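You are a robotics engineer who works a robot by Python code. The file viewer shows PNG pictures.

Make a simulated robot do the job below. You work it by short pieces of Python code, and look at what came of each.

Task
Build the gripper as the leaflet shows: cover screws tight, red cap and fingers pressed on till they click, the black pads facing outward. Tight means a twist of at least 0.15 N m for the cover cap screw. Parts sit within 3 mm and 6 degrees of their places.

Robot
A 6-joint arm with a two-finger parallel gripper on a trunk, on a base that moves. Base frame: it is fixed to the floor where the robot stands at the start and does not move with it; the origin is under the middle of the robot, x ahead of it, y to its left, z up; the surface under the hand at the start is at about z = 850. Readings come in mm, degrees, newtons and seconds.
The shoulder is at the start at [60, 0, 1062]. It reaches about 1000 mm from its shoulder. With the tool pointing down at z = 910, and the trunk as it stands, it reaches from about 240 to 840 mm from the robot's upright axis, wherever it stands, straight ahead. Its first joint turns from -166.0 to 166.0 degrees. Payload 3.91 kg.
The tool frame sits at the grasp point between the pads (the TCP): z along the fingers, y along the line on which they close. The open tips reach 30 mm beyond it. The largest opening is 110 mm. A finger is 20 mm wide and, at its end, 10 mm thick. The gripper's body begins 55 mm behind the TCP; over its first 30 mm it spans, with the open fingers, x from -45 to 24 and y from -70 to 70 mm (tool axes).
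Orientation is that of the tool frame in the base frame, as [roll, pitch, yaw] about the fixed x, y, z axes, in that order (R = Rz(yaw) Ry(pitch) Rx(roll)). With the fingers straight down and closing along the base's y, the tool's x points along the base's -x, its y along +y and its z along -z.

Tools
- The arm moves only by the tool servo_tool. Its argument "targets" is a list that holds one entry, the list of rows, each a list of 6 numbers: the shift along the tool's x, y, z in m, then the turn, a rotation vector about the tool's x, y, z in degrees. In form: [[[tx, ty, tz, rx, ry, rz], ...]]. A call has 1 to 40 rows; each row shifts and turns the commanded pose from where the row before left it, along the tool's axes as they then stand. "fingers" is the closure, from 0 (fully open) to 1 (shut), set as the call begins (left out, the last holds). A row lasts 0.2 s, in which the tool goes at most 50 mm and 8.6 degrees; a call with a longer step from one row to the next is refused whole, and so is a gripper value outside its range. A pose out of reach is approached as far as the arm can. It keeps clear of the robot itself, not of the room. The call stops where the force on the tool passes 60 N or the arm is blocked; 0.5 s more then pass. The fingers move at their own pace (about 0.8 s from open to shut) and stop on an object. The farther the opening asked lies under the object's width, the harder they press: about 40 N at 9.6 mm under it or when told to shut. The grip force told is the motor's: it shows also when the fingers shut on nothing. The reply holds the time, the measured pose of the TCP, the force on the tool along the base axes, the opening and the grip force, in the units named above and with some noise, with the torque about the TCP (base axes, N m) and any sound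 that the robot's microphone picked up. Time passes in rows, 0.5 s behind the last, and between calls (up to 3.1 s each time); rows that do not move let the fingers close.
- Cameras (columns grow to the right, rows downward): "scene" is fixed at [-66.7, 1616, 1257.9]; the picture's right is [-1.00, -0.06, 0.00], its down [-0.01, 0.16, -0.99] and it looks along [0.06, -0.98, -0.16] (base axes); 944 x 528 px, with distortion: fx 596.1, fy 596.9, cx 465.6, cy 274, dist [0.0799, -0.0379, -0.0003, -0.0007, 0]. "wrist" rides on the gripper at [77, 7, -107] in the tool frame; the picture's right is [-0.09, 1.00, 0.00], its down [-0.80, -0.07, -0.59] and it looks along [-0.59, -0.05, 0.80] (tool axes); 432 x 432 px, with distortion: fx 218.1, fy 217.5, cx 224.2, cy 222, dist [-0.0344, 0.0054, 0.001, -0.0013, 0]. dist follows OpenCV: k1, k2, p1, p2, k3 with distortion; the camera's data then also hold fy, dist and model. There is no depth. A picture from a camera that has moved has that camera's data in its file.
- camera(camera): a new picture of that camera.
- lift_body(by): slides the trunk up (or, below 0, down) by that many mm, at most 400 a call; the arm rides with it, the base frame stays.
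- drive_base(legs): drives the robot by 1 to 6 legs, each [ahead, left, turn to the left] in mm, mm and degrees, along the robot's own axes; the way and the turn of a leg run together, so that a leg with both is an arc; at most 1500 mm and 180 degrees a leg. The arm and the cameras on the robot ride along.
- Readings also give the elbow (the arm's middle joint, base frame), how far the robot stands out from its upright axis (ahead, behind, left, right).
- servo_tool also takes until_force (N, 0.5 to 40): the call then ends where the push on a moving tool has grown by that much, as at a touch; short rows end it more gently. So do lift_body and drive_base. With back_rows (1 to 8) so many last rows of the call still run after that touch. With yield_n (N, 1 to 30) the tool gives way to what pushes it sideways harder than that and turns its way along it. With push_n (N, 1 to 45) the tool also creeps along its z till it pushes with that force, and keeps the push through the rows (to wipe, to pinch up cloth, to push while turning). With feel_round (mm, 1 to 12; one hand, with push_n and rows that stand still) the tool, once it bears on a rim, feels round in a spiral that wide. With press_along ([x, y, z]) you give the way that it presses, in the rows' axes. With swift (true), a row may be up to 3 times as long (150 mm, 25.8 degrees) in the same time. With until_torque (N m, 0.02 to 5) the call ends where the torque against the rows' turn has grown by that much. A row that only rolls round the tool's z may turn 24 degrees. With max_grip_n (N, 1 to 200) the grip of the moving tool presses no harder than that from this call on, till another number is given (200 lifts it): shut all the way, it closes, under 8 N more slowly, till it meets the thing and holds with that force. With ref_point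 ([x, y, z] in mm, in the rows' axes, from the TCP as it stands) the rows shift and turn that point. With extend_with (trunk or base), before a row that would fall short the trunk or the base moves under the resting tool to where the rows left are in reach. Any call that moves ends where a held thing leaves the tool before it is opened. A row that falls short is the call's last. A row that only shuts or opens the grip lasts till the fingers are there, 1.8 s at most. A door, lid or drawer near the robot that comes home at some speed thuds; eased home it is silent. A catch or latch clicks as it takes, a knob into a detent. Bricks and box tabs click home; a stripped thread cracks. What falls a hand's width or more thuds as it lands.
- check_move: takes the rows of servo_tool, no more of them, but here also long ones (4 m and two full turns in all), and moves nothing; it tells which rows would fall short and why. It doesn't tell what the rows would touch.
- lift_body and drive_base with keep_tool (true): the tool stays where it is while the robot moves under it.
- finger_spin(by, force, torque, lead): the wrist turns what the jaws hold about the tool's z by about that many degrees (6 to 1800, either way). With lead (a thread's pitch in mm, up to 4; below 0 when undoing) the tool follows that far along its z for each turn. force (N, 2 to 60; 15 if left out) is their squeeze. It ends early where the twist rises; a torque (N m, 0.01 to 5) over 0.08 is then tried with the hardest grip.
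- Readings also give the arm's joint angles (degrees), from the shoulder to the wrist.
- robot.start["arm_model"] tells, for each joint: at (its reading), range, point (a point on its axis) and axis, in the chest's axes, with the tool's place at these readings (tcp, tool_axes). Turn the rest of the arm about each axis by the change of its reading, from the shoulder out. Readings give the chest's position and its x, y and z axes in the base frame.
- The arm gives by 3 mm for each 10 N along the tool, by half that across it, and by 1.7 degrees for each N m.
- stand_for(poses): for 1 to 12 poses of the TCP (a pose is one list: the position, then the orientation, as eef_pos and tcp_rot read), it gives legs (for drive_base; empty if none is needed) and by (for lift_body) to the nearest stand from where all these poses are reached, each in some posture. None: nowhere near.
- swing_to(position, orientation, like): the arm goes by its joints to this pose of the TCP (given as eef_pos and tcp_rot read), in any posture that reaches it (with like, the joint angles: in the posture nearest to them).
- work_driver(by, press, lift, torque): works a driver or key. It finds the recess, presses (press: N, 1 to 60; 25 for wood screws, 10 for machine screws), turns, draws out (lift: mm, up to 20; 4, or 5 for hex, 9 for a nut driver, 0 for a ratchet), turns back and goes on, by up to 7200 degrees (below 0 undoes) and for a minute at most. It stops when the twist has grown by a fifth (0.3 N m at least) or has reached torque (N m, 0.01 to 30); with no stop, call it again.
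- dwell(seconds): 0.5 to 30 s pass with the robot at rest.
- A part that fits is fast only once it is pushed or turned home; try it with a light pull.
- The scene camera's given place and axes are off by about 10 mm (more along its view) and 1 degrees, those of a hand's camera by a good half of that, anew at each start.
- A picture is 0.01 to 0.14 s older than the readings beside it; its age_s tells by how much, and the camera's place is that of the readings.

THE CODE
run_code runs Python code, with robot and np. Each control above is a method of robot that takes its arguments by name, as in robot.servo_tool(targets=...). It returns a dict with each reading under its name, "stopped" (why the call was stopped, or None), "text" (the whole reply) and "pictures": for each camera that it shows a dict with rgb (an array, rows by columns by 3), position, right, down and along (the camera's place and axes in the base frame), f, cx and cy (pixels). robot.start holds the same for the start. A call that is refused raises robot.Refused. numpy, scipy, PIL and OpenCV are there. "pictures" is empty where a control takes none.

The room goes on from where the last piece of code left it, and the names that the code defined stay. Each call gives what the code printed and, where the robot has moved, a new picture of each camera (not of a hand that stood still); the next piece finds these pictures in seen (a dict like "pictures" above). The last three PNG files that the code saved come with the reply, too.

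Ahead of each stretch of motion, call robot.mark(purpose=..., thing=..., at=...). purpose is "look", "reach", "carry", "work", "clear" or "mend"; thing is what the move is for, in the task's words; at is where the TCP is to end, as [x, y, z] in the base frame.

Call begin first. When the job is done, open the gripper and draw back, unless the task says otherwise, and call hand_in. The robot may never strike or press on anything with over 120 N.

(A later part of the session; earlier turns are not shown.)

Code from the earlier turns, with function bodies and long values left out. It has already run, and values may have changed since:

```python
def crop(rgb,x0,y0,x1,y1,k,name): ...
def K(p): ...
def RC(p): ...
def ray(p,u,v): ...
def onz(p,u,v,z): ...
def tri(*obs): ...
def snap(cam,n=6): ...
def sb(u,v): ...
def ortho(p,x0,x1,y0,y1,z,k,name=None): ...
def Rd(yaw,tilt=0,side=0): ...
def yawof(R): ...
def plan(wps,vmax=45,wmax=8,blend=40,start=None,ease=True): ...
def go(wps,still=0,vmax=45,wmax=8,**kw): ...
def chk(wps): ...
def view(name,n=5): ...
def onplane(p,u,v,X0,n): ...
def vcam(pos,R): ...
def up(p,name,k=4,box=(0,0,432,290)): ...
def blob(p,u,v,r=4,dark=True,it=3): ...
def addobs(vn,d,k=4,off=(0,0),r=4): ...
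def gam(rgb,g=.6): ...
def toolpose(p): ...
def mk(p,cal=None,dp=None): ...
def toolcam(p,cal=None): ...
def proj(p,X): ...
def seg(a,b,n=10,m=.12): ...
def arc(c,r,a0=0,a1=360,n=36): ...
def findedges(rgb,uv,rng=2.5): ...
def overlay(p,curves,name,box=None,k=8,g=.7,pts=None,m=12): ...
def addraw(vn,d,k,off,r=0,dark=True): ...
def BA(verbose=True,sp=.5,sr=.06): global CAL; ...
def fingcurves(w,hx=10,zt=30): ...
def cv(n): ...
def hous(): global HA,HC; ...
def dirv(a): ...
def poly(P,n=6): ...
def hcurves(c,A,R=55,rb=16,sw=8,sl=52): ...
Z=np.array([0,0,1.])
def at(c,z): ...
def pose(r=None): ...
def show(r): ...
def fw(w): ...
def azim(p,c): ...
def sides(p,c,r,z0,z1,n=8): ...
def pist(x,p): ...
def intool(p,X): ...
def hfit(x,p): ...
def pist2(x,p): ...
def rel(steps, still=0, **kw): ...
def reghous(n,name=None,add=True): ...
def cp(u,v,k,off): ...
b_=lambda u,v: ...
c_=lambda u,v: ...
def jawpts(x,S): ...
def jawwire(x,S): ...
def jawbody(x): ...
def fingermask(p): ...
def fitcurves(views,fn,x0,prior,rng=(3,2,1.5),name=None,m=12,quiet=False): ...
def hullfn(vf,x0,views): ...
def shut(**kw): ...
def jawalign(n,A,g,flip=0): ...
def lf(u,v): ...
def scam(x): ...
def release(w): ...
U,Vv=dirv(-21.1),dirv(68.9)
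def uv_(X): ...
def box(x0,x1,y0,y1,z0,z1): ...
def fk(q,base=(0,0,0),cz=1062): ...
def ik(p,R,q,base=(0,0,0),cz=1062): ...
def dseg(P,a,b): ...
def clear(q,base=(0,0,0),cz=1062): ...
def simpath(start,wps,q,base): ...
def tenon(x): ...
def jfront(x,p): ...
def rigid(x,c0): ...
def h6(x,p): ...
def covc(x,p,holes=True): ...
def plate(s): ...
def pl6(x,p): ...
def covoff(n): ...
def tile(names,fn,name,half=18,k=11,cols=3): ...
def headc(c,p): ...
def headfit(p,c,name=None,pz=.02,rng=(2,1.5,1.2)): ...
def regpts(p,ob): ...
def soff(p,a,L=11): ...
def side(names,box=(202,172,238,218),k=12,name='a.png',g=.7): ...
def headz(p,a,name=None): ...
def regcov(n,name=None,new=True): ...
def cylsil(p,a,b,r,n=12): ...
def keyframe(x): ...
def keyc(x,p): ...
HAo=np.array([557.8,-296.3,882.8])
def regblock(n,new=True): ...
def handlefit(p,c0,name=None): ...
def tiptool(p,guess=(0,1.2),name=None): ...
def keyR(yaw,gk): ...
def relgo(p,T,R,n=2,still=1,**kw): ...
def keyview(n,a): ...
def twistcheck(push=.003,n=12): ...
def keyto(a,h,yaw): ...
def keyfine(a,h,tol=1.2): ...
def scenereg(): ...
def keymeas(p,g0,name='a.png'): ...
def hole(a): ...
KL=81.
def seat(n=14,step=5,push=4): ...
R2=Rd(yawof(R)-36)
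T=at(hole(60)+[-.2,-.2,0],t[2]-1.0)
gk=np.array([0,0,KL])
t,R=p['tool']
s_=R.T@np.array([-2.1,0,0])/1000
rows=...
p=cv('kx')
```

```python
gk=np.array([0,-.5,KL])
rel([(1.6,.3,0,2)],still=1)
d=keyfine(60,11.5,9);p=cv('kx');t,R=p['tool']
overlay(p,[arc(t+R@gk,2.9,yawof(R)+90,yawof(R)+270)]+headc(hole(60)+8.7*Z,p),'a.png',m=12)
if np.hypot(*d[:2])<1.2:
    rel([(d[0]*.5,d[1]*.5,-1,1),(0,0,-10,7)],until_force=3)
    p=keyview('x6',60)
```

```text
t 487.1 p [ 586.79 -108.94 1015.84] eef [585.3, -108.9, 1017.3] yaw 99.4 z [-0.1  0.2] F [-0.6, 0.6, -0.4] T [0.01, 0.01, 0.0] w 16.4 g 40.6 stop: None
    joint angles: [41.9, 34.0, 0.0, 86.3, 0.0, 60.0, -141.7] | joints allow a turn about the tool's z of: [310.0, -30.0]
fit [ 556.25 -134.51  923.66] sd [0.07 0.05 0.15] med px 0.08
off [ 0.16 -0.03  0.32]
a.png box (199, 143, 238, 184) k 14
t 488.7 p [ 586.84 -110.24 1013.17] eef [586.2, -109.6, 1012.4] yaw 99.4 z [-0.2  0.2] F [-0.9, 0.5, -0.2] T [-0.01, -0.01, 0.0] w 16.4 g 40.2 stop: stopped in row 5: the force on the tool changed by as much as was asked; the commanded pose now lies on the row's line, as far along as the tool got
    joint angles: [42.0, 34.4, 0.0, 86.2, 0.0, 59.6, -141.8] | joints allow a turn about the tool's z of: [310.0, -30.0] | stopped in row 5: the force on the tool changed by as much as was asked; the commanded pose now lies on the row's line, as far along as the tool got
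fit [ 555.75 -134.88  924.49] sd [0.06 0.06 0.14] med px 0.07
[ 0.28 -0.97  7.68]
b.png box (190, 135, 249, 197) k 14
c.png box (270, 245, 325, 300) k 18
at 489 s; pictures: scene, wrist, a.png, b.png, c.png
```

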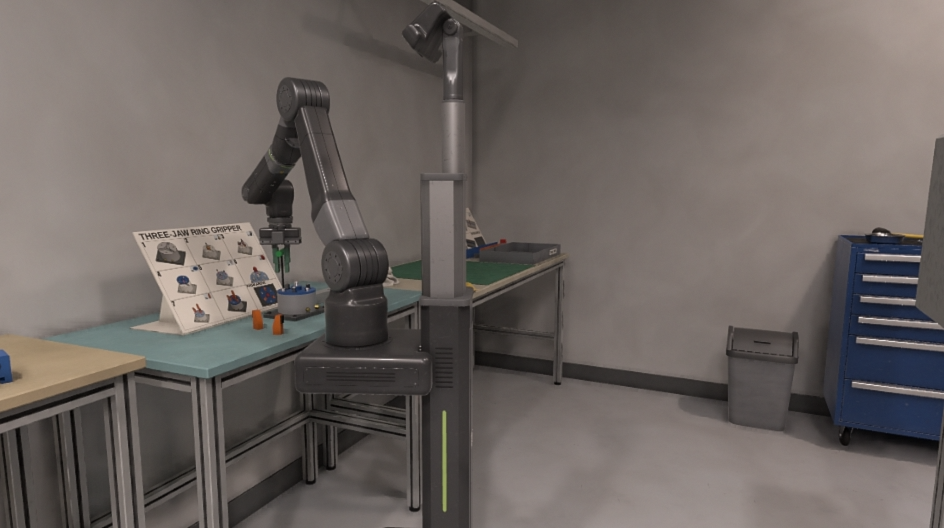

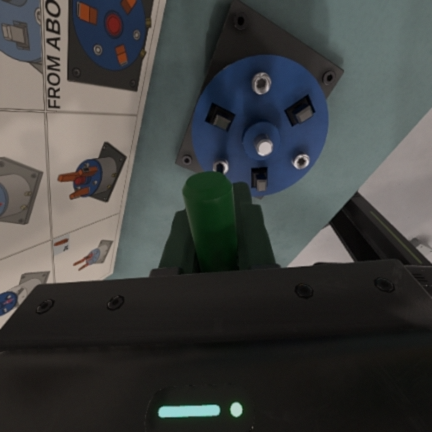

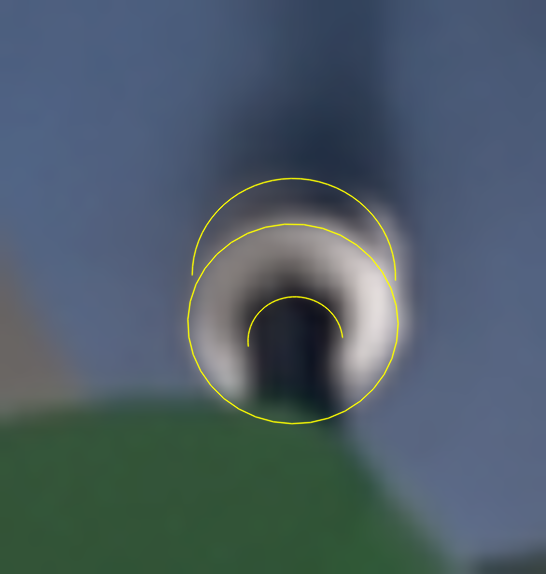

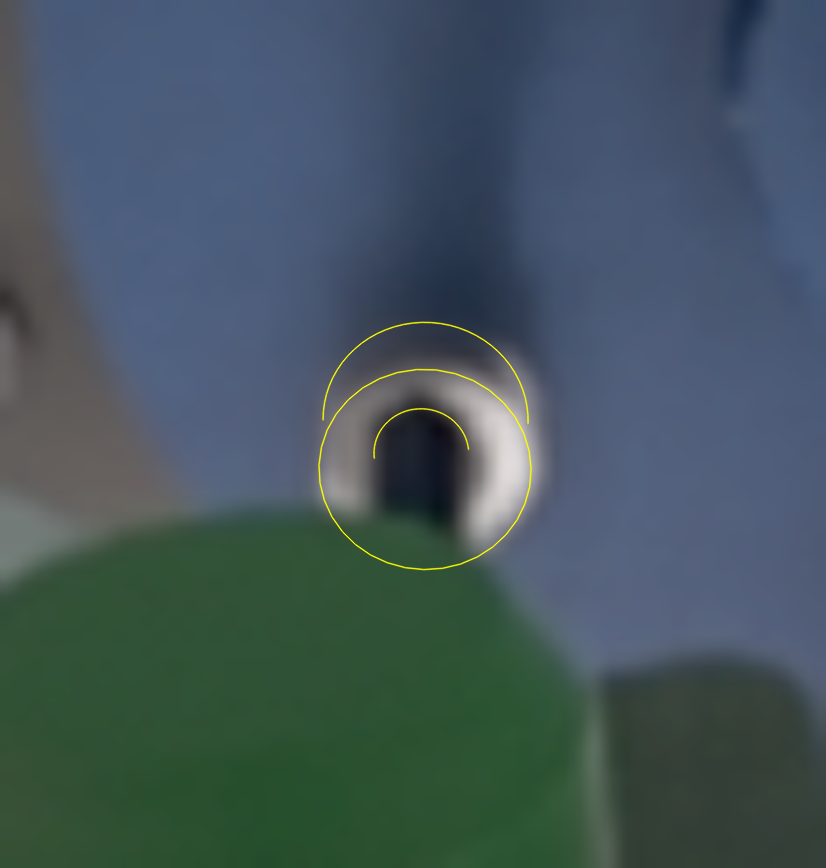

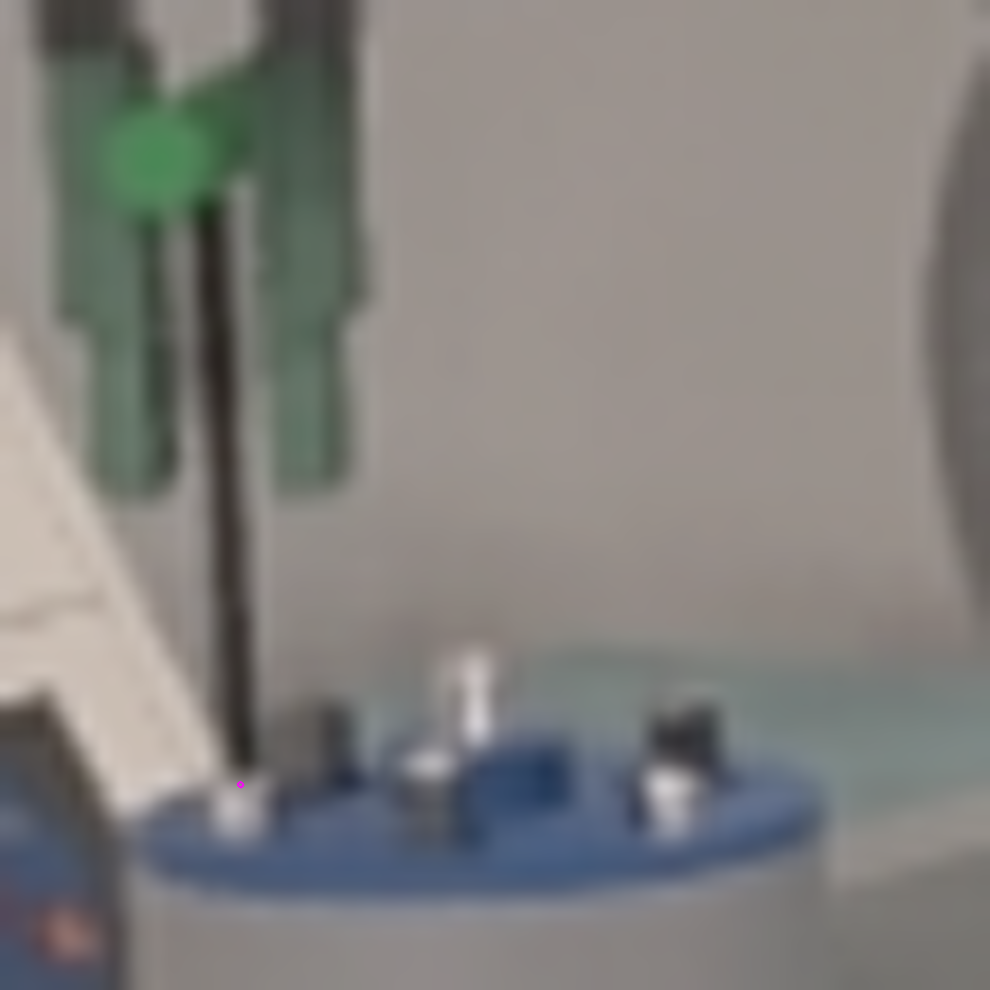

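```python
t,R=p['tool'];s_=R.T@np.array([-.4,.3,0])/1000
rows=[[float(s_[0]),float(s_[1]),0,0,0,3]]+[[0,0,0,0,0,5]]*12+[[0,0,0,0,0,8]]*27
r=show(robot.servo_tool(targets=[rows],push_n=4,until_torque=.3))
p=keyview('x7',60)
```

```text
t 493.7 p [ 586.82 -108.93 1008.63] eef [585.8, -108.8, 1009.7] yaw -29.9 z [-0.5  0.3] F [-0.9, -0.2, -0.4] T [-0.05, 0.12, 0.01] w 16.4 g 40.4 stop: stopped in row 23: the torque grew by the amount asked; the commanded pose is now the measured one
    joint angles: [41.8, 34.7, 0.0, 86.4, 0.0, 59.2, -12.3] | joints allow a turn about the tool's z of: [180.0, -160.0] | stopped in row 23: the torque grew by the amount asked; the commanded pose is now the measured one
fit [ 555.96 -136.01  924.04] sd [0.06 0.09 0.17] med px 0.07
[-1.12  1.1   3.6 ]
b.png box (189, 137, 248, 199) k 14
c.png box (270, 245, 325, 300) k 18
at 494 s; pictures: scene, wrist, b.png, c.png
```

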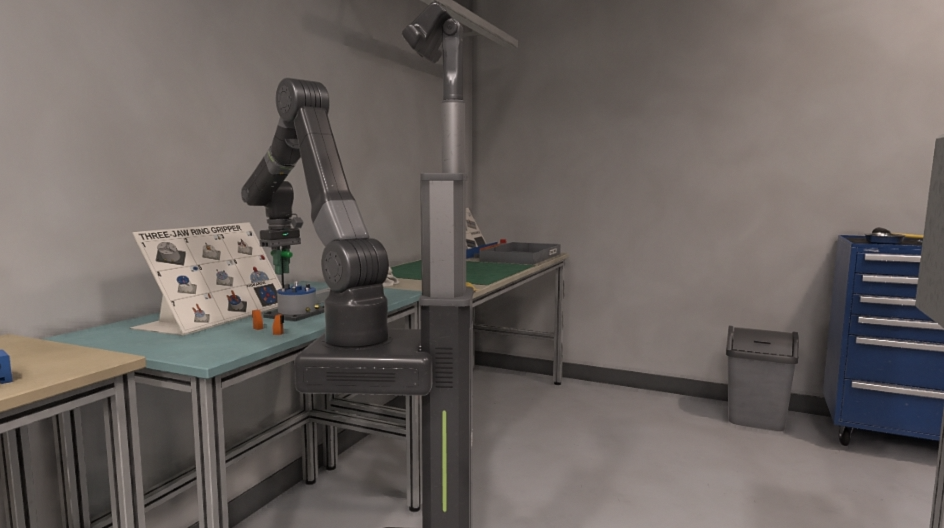

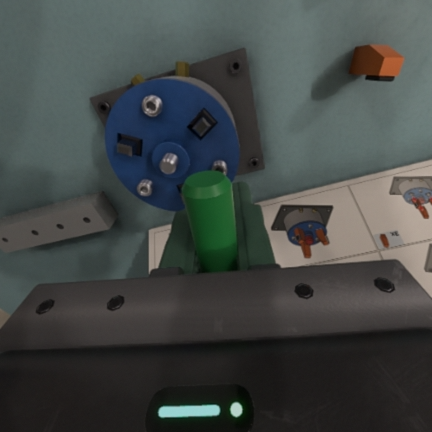

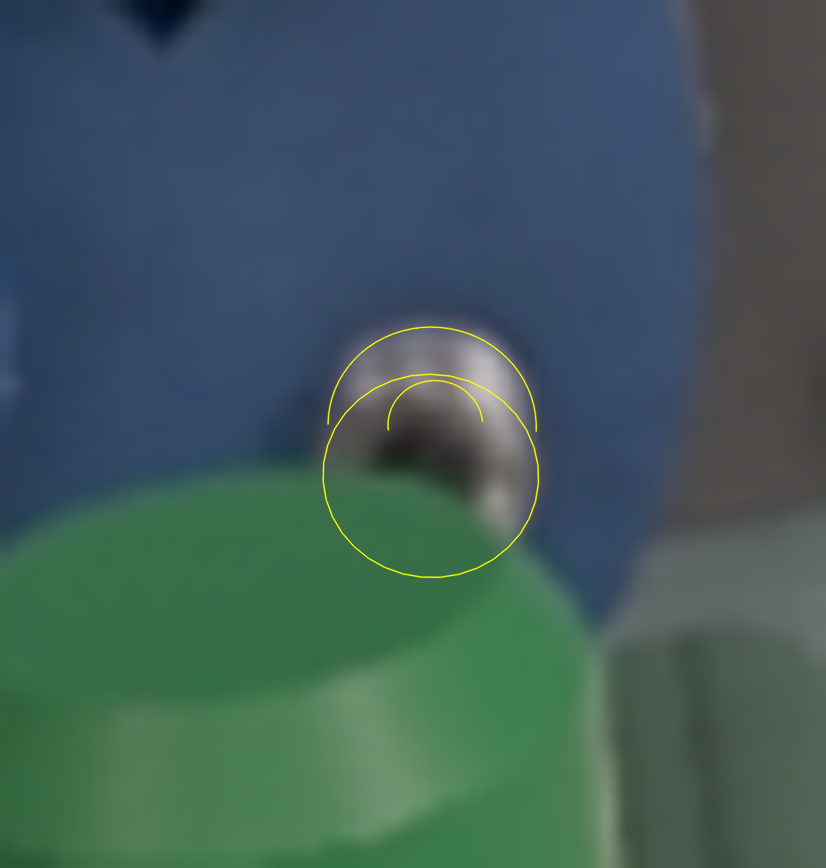

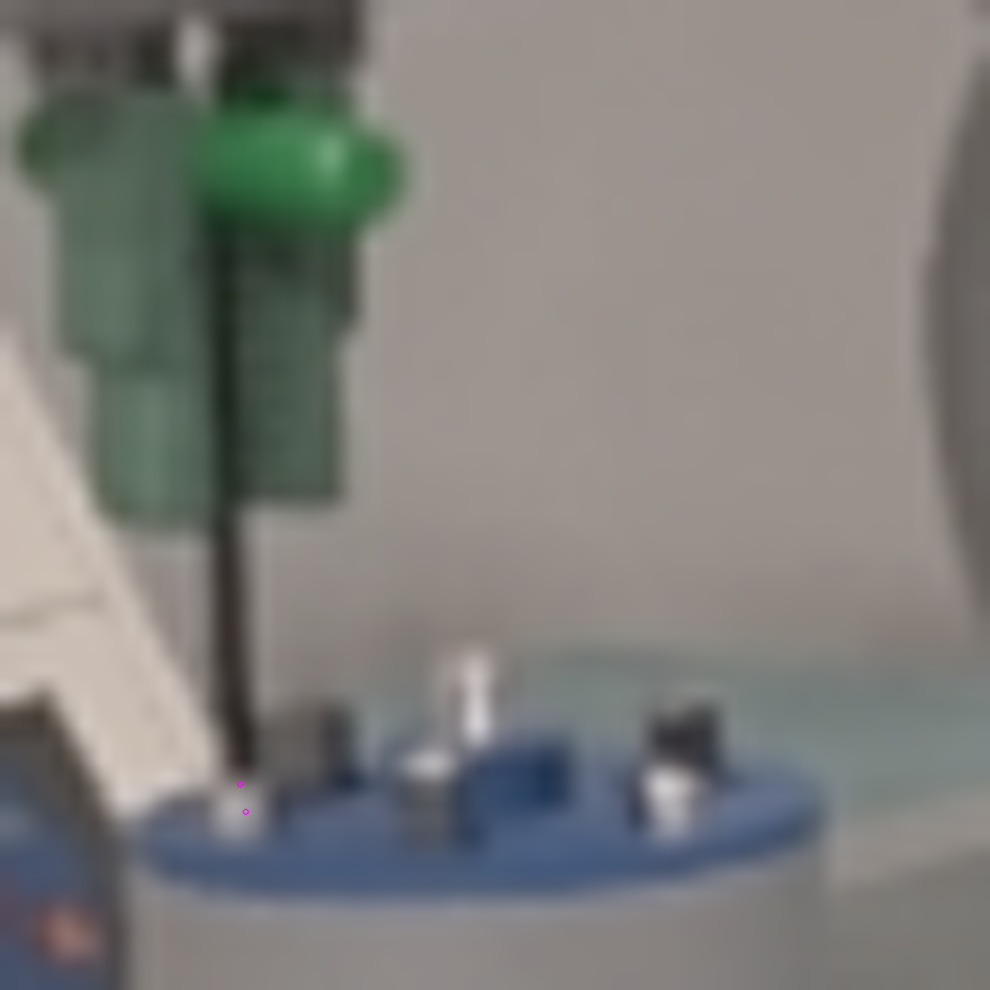

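```python
r=twistcheck(push=.001)
if r['stopped']:
    robot.mark(purpose='work',thing='first cover screw',at=[float(v) for v in hole(300)+(KL+3.5)*Z])
    p=regcov('kx');t,R=p['tool'];R2=Rd(30);T=hole(300)+13*Z-R2@gk;zt=hole(300)[2]+KL+36;y0=yawof(R)
    rows=plan([(t+[.8,-.8,1],Rd(y0+1.5),2),(t+14*Z,Rd(y0+2),8),(at(t+.15*(T-t),zt-6),Rd(-25),20),(at((t+T)/2,zt),Rd(0),25),(at(T,zt-6),R2,20),(T,R2,8)],start=(t,R))+[[0.]*6]*2
    show(robot.servo_tool(targets=[rows]));d=keyfine(300,12,9);p=cv('kx');keymeas(p,gk)
```

```text
t 495.4 p [ 586.36 -108.71 1008.72] eef [586.2, -108.9, 1009.2] yaw -34.9 z [-0.4  0.6] F [0.5, -0.4, -0.4] T [-0.02, -0.03, 0.04] w 16.4 g 39.7 stop: stopped in row 6: the torque grew by the amount asked; the commanded pose is now the measured one
    joint angles: [41.9, 34.9, 0.0, 86.3, 0.2, 59.3, -7.6] | joints allow a turn about the tool's z of: [180.0, -160.0] | stopped in row 6: the torque grew by the amount asked; the commanded pose is now the measured one
fit [ 554.93 -135.66  924.51] sd [0.07 0.1  0.19] med px 0.07
t 498.8 p [ 562.81 -174.85 1018.13] eef [562.5, -172.8, 1018.6] yaw 30.0 z [-0.1 -0.1] F [0.3, -0.6, -0.1] T [-0.01, -0.01, 0.04] w 16.4 g 40.0 stop: None
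    mean force: [0.08, 0.0, -0.6] | joint angles: [49.0, 37.8, 0.0, 79.2, -0.1, 62.9, -79.3] | joints allow a turn about the tool's z of: [250.0, -90.0]
fit [ 556.94 -134.37  921.7 ] sd [0.11 0.19 0.32] med px 0.14
off [ 0.08  2.42 -3.43]
fit [-2.22 -0.14] sd [0.26 0.49] med px 0.03
c.png box (282, 253, 312, 293) k 14
scene shift [-1.13  0.13] tip along right -2.222938739078835 model -0.09050402601819334 axes [0.98 0.18]
a.png box (202, 145, 238, 181) k 22
at 499 s; pictures: scene, wrist, c.png, a.png
```

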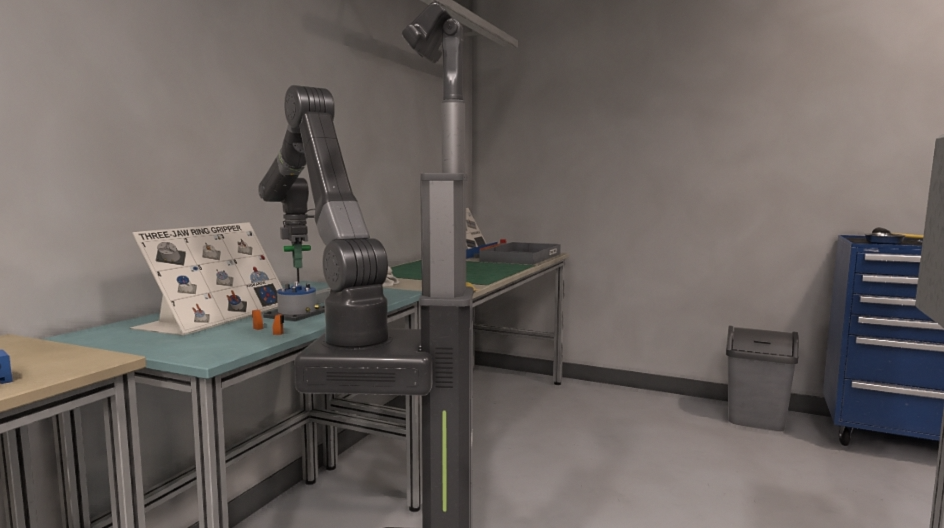

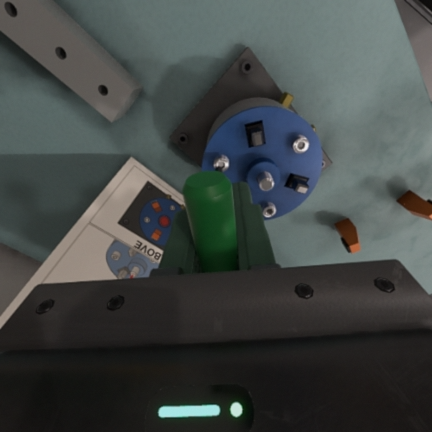

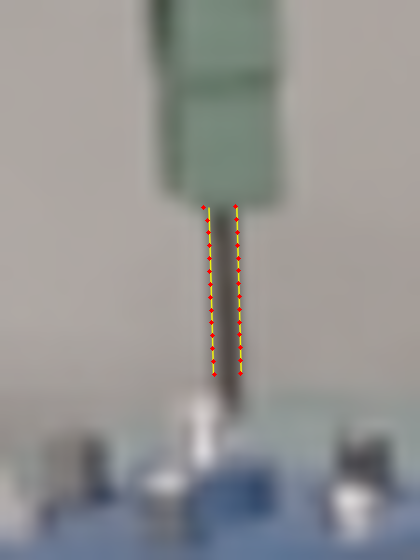

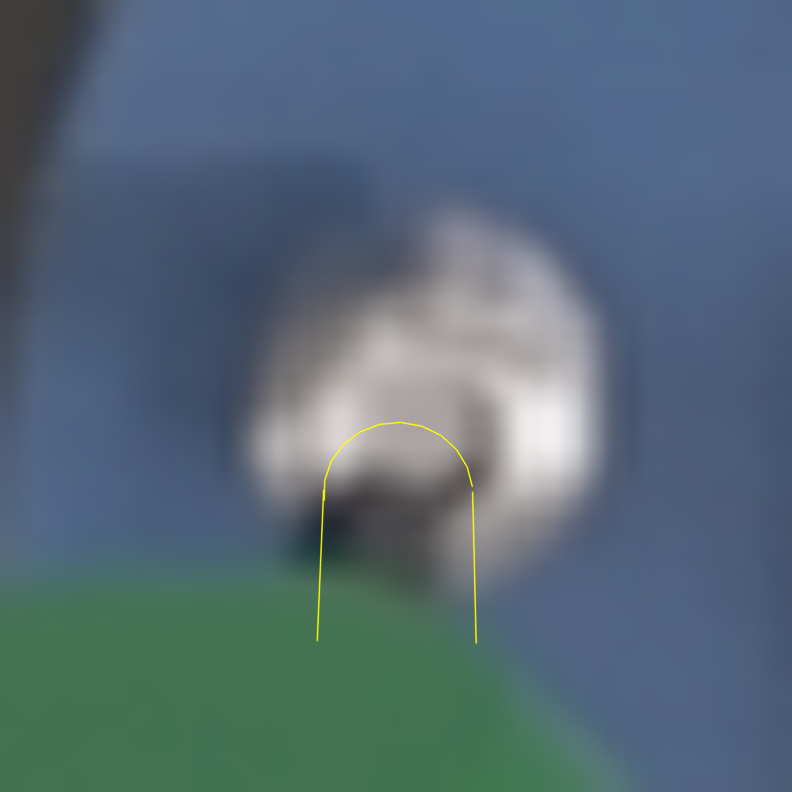

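```python
gk=np.array([-2.2,-1.6,KL])
rel([(-3,.7,-3.5,2)],still=2)
d=keyfine(300,10,9);p=cv('kx');keymeas(p,gk)
```

```text
t 499.7 p [ 558.8  -175.07 1015.64] eef [559.1, -174.3, 1015.5] yaw 29.9 z [-0.1  0. ] F [-0.4, 0.3, 0.1] T [-0.02, 0.0, -0.02] w 16.4 g 40.4 stop: None
    mean force: [-0.37, 0.1, -0.17] | joint angles: [49.3, 37.9, 0.0, 79.7, -0.1, 62.3, -79.6] | joints allow a turn about the tool's z of: [250.0, -90.0]
fit [ 556.45 -134.03  922.83] sd [0.11 0.18 0.31] med px 0.11
off [ 1.12  2.62 -1.81]
fit [-2.76 -0.11] sd [0.27 0.48] med px 0.03
c.png box (283, 254, 313, 294) k 14
scene shift [-1.11  0.14] tip along right -2.763513146791495 model -2.4515706622258455 axes [0.98 0.18]
a.png box (202, 145, 238, 181) k 22
at 500 s; pictures: scene, wrist, c.png, a.png
```

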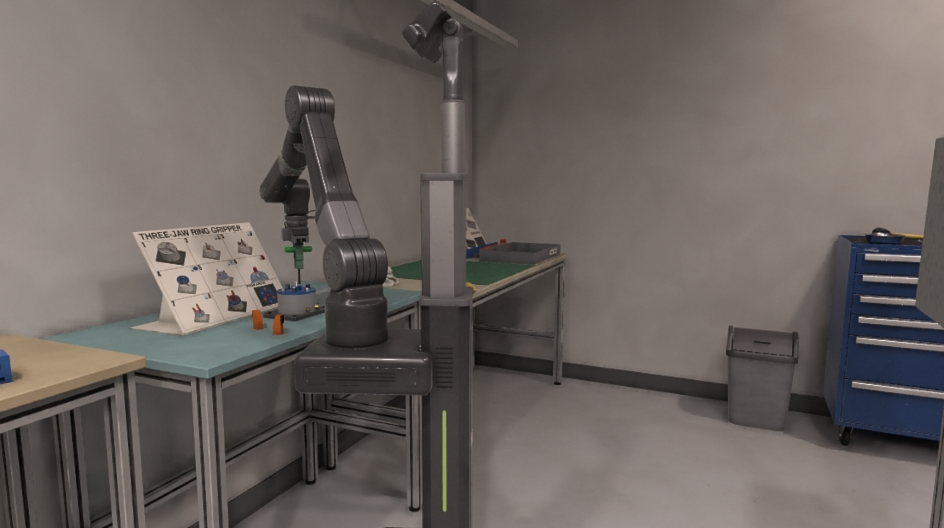

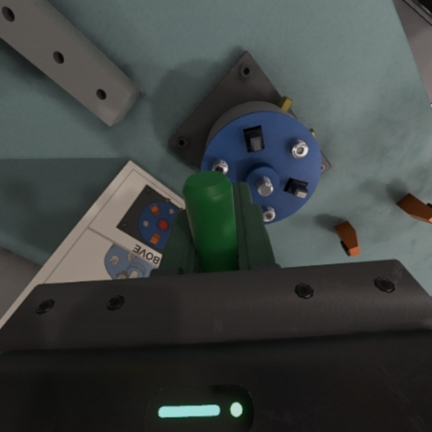

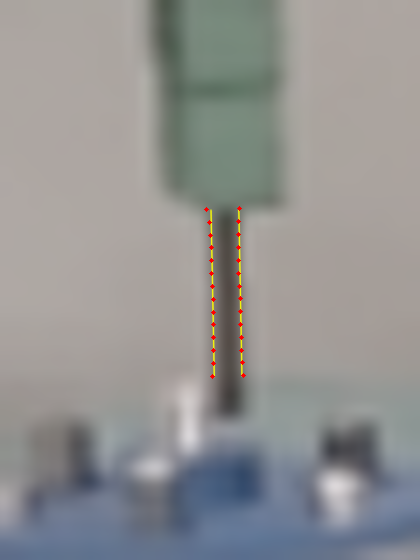

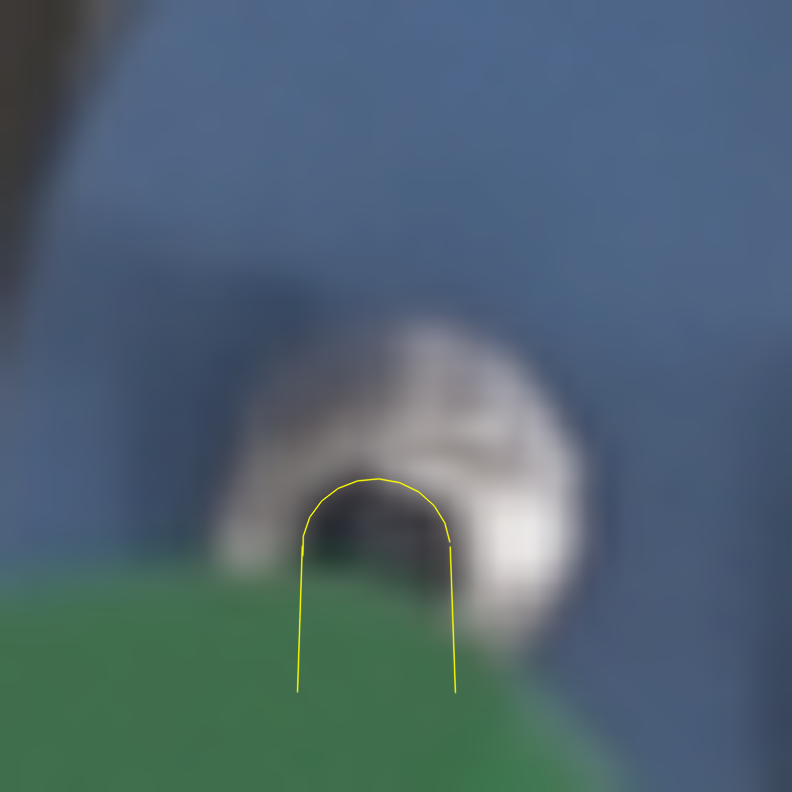

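```python
import inspect
robot.mark(purpose='work',thing='first cover screw',at=[559.1,-173.8,1008.0])
r=rel([(.3,1.3,-.5,2),(0,0,-10,7)],until_force=3)
p=keyview('x8',300)
```

```text
t 501.4 p [ 560.21 -172.75 1011.46] eef [560.2, -171.3, 1010.6] yaw 30.0 z [ 0.1 -0.1] F [0.0, 0.3, 0.0] T [0.01, -0.01, -0.04] w 16.4 g 40.2 stop: stopped in row 6: the force on the tool changed by as much as was asked; the commanded pose now lies on the row's line, as far along as the tool got
    joint angles: [49.1, 38.0, 0.0, 80.2, 0.0, 61.7, -79.4] | joints allow a turn about the tool's z of: [250.0, -90.0] | stopped in row 6: the force on the tool changed by as much as was asked; the commanded pose now lies on the row's line, as far along as the tool got
fit [ 557.43 -133.97  921.97] sd [0.12 0.18 0.31] med px 0.18
[-0.48 -0.49  8.49]
b.png box (189, 137, 248, 198) k 14
c.png box (270, 245, 325, 300) k 18
at 501 s; pictures: scene, wrist, b.png, c.png
```

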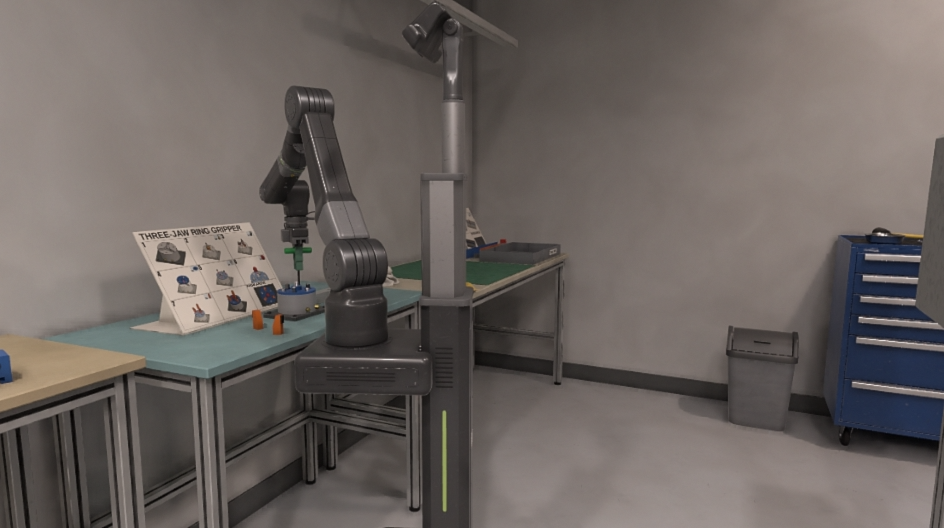

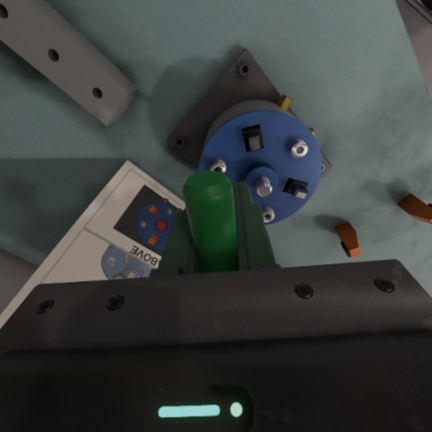

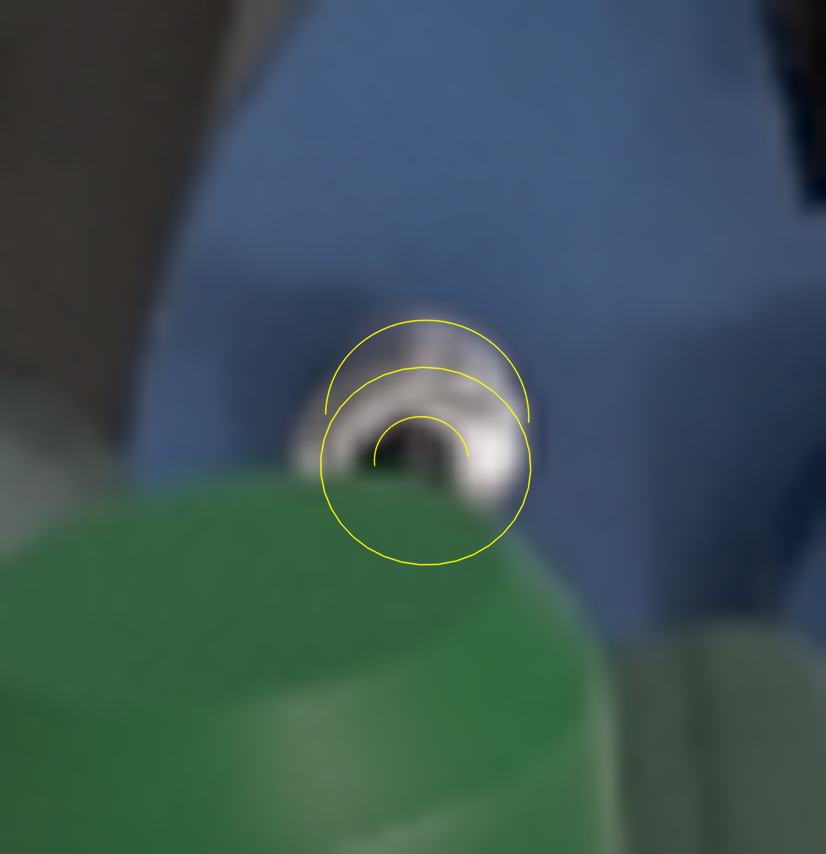

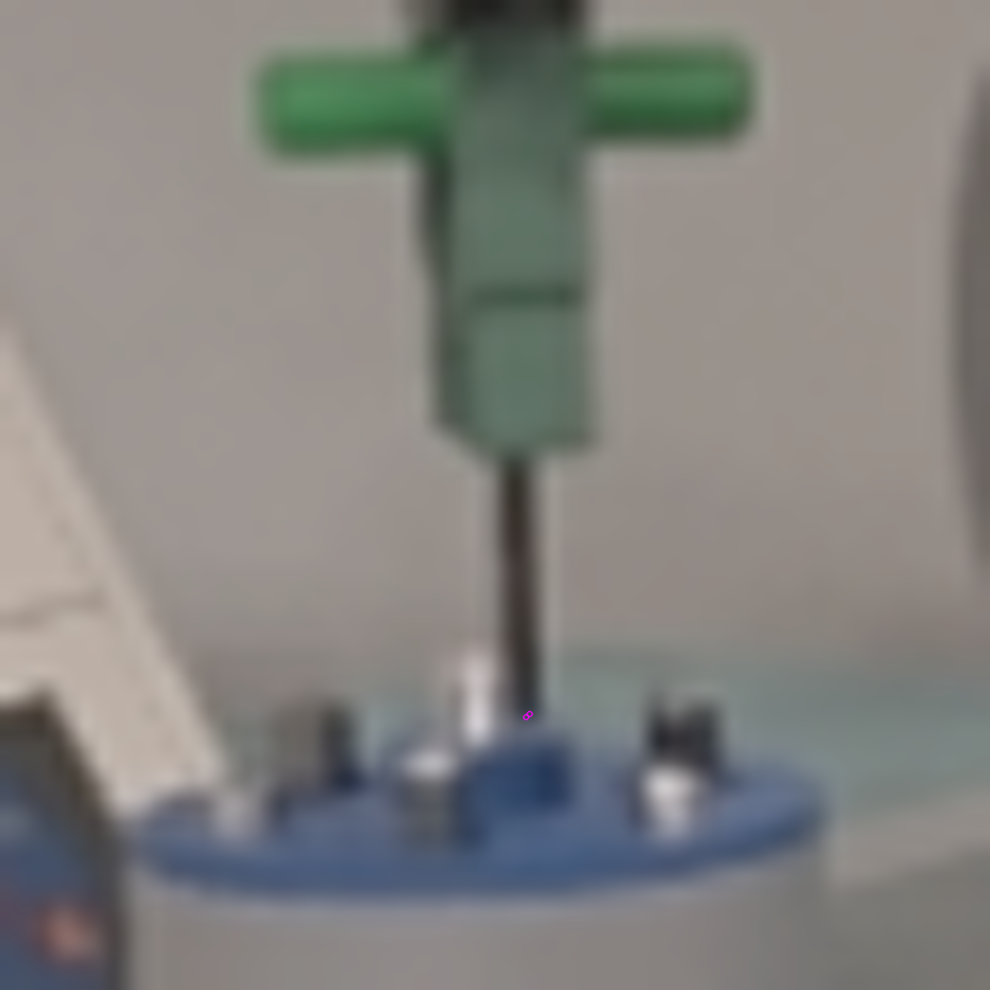

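```python
r=show(robot.servo_tool(targets=[[[0,0,0,0,0,5]]*20],ref_point=[float(v) for v in gk],push_n=4,until_torque=.3))
p=keyview('x9',300)
```

```text
t 502.8 p [ 559.14 -172.44 1009.22] eef [560.7, -171.0, 1009.8] yaw 14.9 z [0.3 0.2] F [1.4, -0.7, -0.1] T [-0.02, -0.03, -0.02] w 16.4 g 40.1 stop: stopped in row 5: the torque grew by the amount asked; the commanded pose is now the measured one
    joint angles: [49.3, 38.0, 0.0, 80.3, 0.4, 61.5, -64.7] | joints allow a turn about the tool's z of: [230.0, -100.0] | stopped in row 5: the torque grew by the amount asked; the commanded pose is now the measured one
fit [ 556.72 -134.9   922.09] sd [0.09 0.17 0.3 ] med px 0.13
[-0.72  0.4   6.15]
b.png box (188, 138, 247, 199) k 14
c.png box (270, 245, 325, 300) k 18
at 503 s; pictures: scene, wrist, b.png, c.png
```

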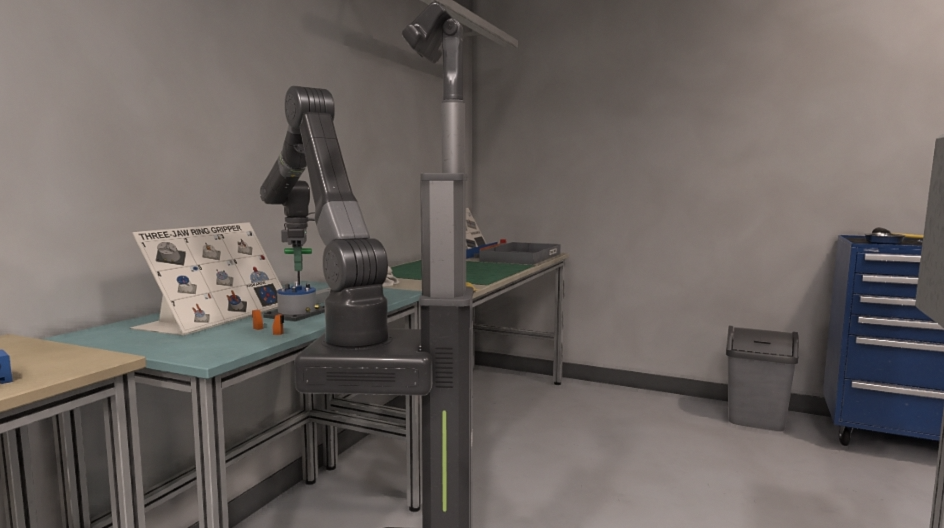

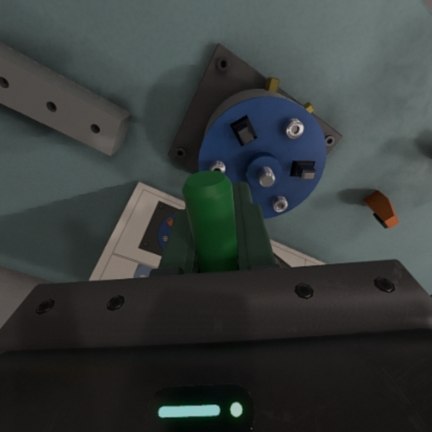

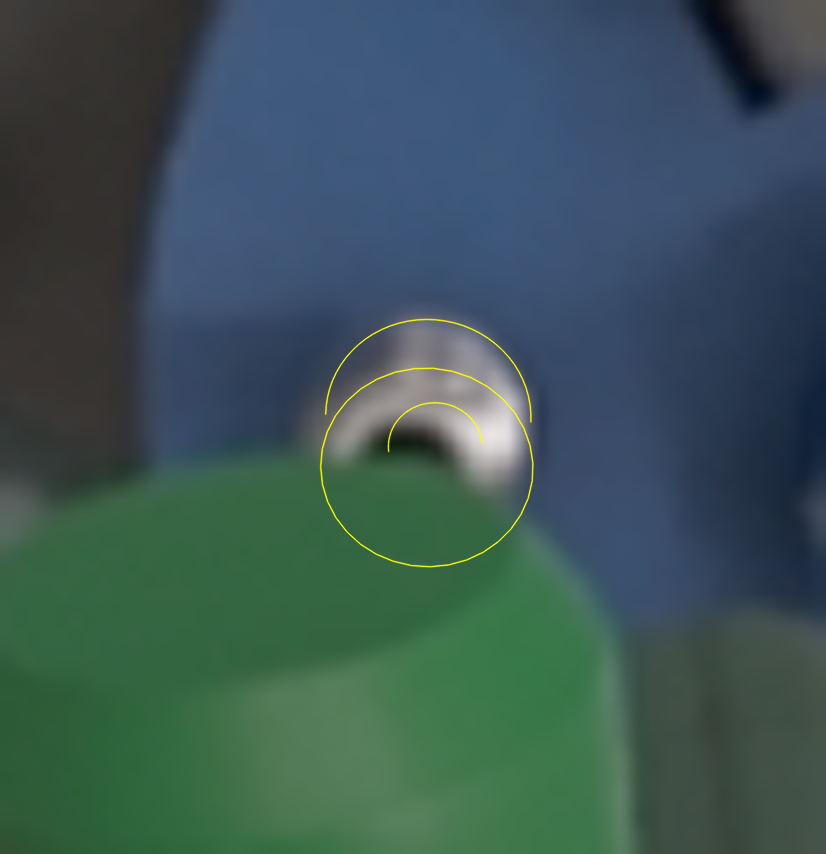

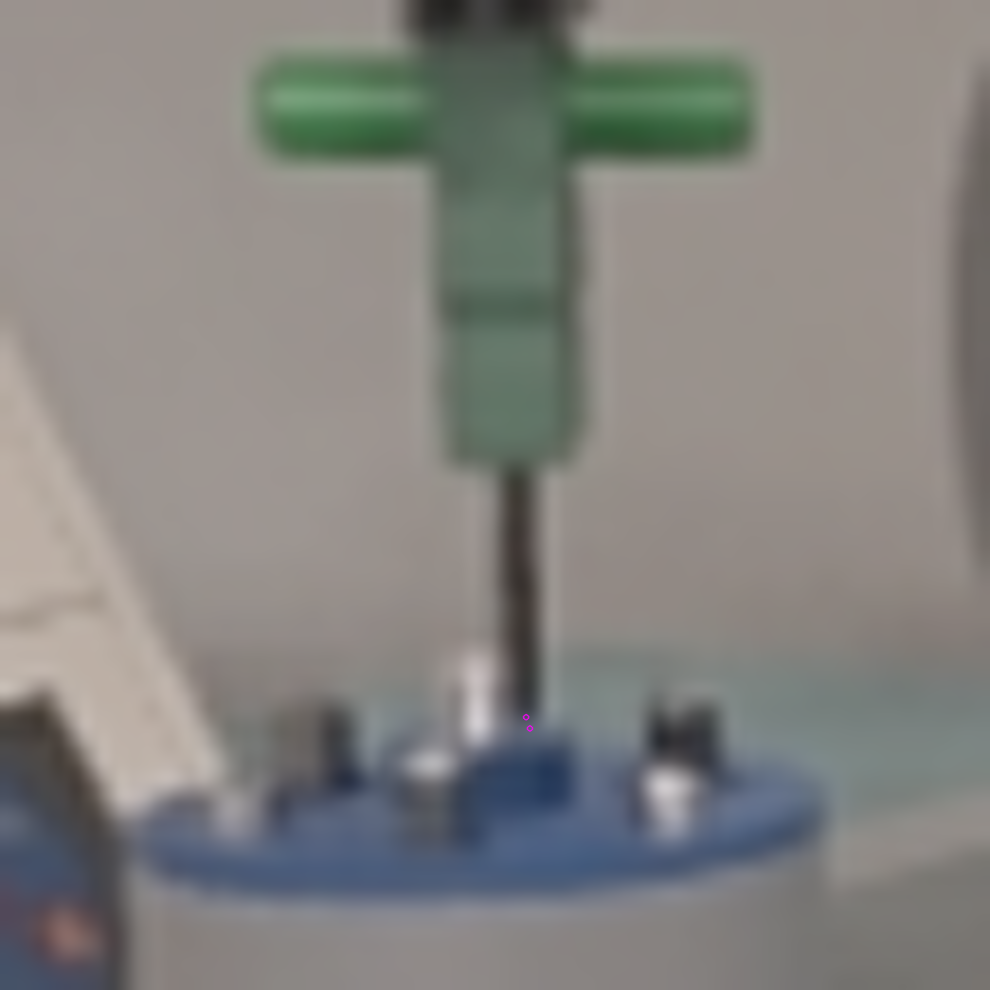

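```python
r=twistcheck(push=.003)
p=keyview('x10',300)
```

```text
t 503.9 p [ 559.47 -172.26 1008.01] eef [558.6, -170.7, 1007.4] yaw 13.7 z [0.4 0.1] F [1.7, -1.2, -0.2] T [0.02, -0.02, 0.04] w 16.4 g 39.9 stop: stopped in row 4: the torque grew by the amount asked; the commanded pose is now the measured one
    joint angles: [49.3, 38.1, 0.0, 80.6, 0.4, 61.0, -63.6] | joints allow a turn about the tool's z of: [230.0, -100.0] | stopped in row 4: the torque grew by the amount asked; the commanded pose is now the measured one
fit [ 557.28 -135.04  923.04] sd [0.1  0.17 0.3 ] med px 0.14
[-0.77  0.59  3.99]
b.png box (188, 139, 247, 201) k 14
c.png box (270, 245, 325, 300) k 18
at 504 s; pictures: scene, wrist, b.png, c.png
```

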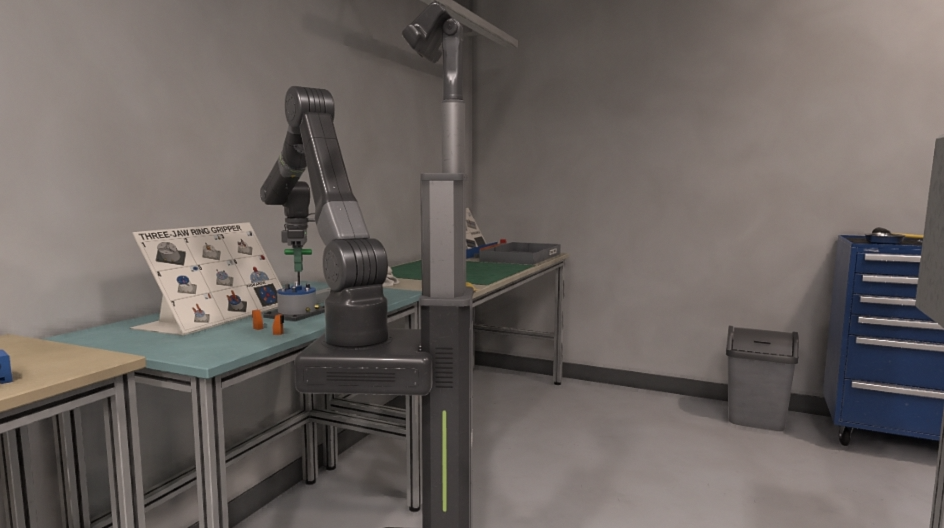

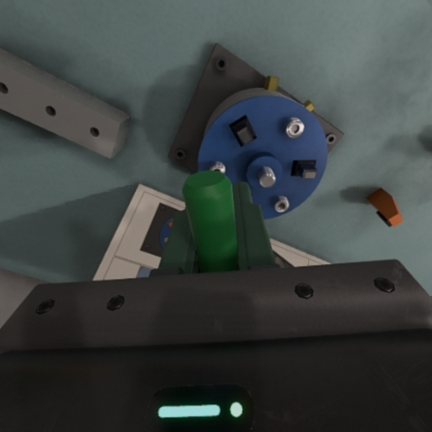

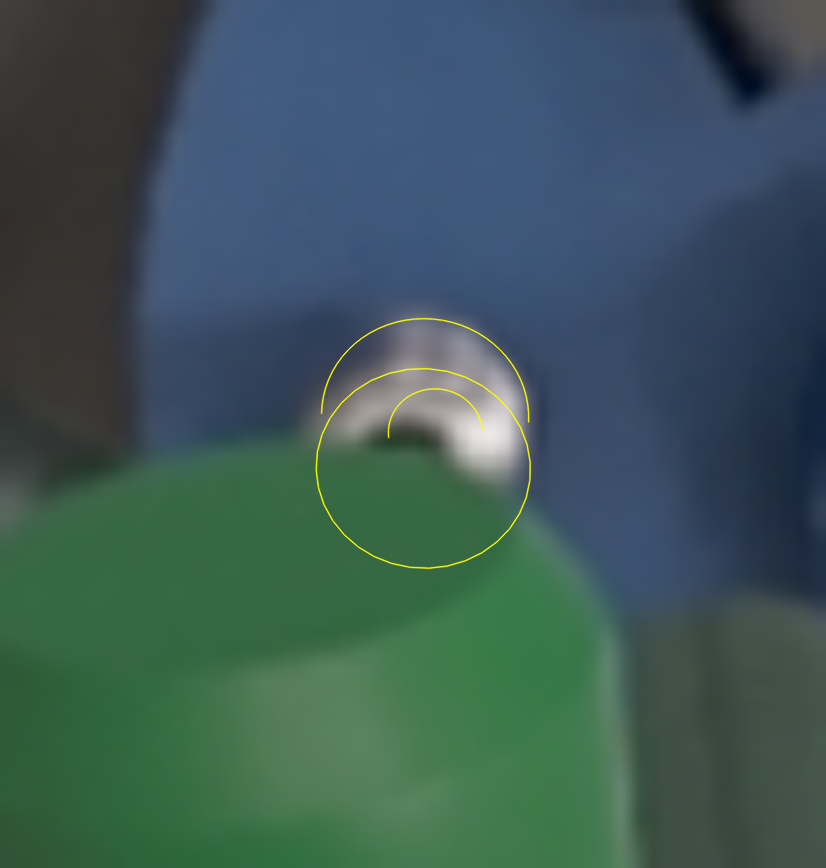

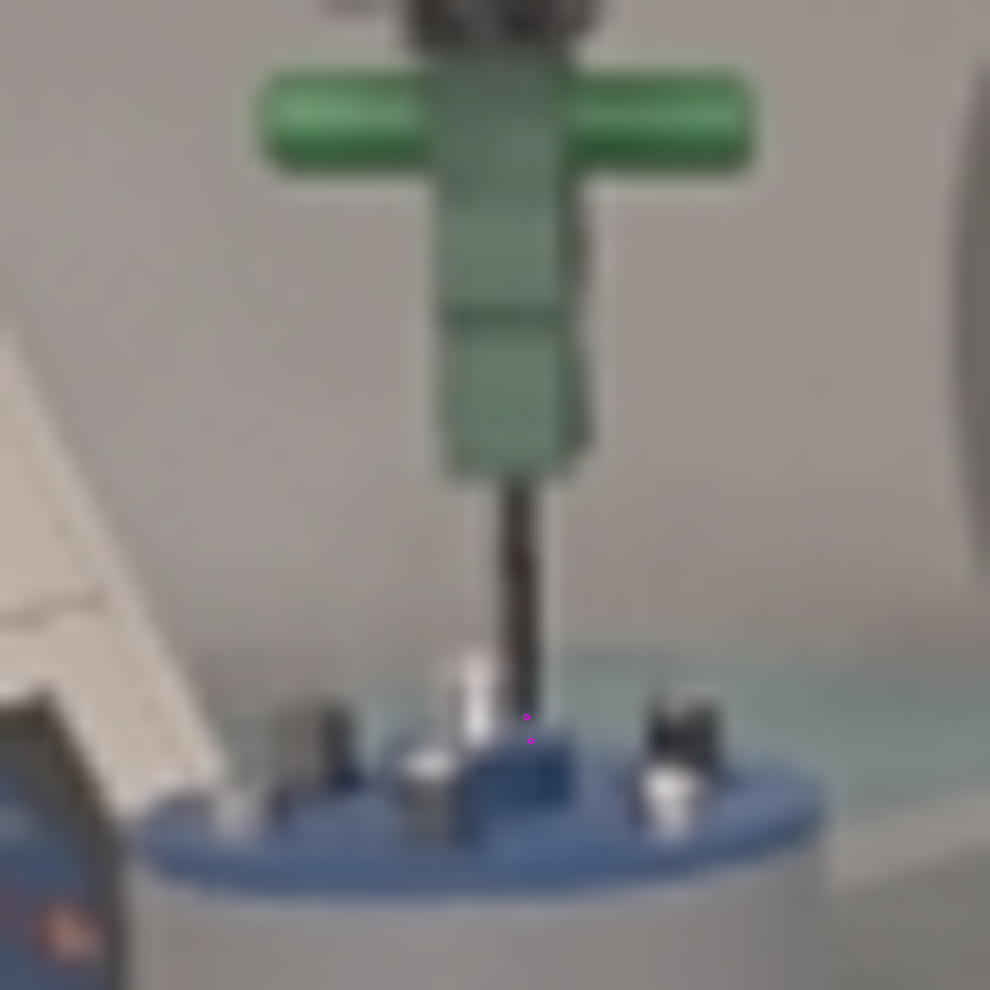

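```python
KH=np.array([511.4,-416.4,882.8])
Rk=keyR(-21,gk);T=KH+12*Z-Rk@gk
print(T)
robot.mark(purpose='carry',thing='hex key',at=[float(v) for v in T-42*Z])
p0,R0_=pose()
r=go([(p0+14*Z,R0_,12),(p0+[-3,-15,38],R0_),(T+[6,30,25],Rk),(T,Rk,25)],still=2)
p=regblock('y1');t,R=p['tool'];print(t+R@gk-KH)
overlay(p,[arc(t+R@gk,2.9),arc(KH,4.)]+[arc(HAo-k*Vv,4.3) for k in (0,40,80)],'b.png',m=25)
keymeas(p,gk)
```

```text
[ 511.03 -415.83  975.84]
t 506.3 p [ 509.3  -417.16  975.75] eef [510.0, -415.3, 976.0] yaw -20.7 z [-1.2  0.9] F [-0.4, -0.5, -0.7] T [-0.01, 0.05, -0.01] w 16.4 g 39.8 stop: None
    mean force: [0.21, -0.53, -0.48] | joint angles: [65.0, 66.1, 0.0, 31.9, -0.6, 83.2, -44.6] | joints allow a turn about the tool's z of: [210.0, -120.0]
fit [-0.29 -0.65 -1.18] sd [0.17 0.11 0.33] med px 0.12
[-2.   -1.07 13.09]
b.png box (190, 123, 391, 197) k 5
fit [-0.64  0.  ] sd [4.  0.5] med px nan
c.png box (322, 255, 352, 294) k 14
scene shift [-1.23  0.14] tip along right -0.6407052725918926 model -0.6407052725918926 axes [ 0.76 -0.65]
a.png box (202, 145, 238, 181) k 22
at 506 s; pictures: scene, wrist, b.png, c.png, a.png
```

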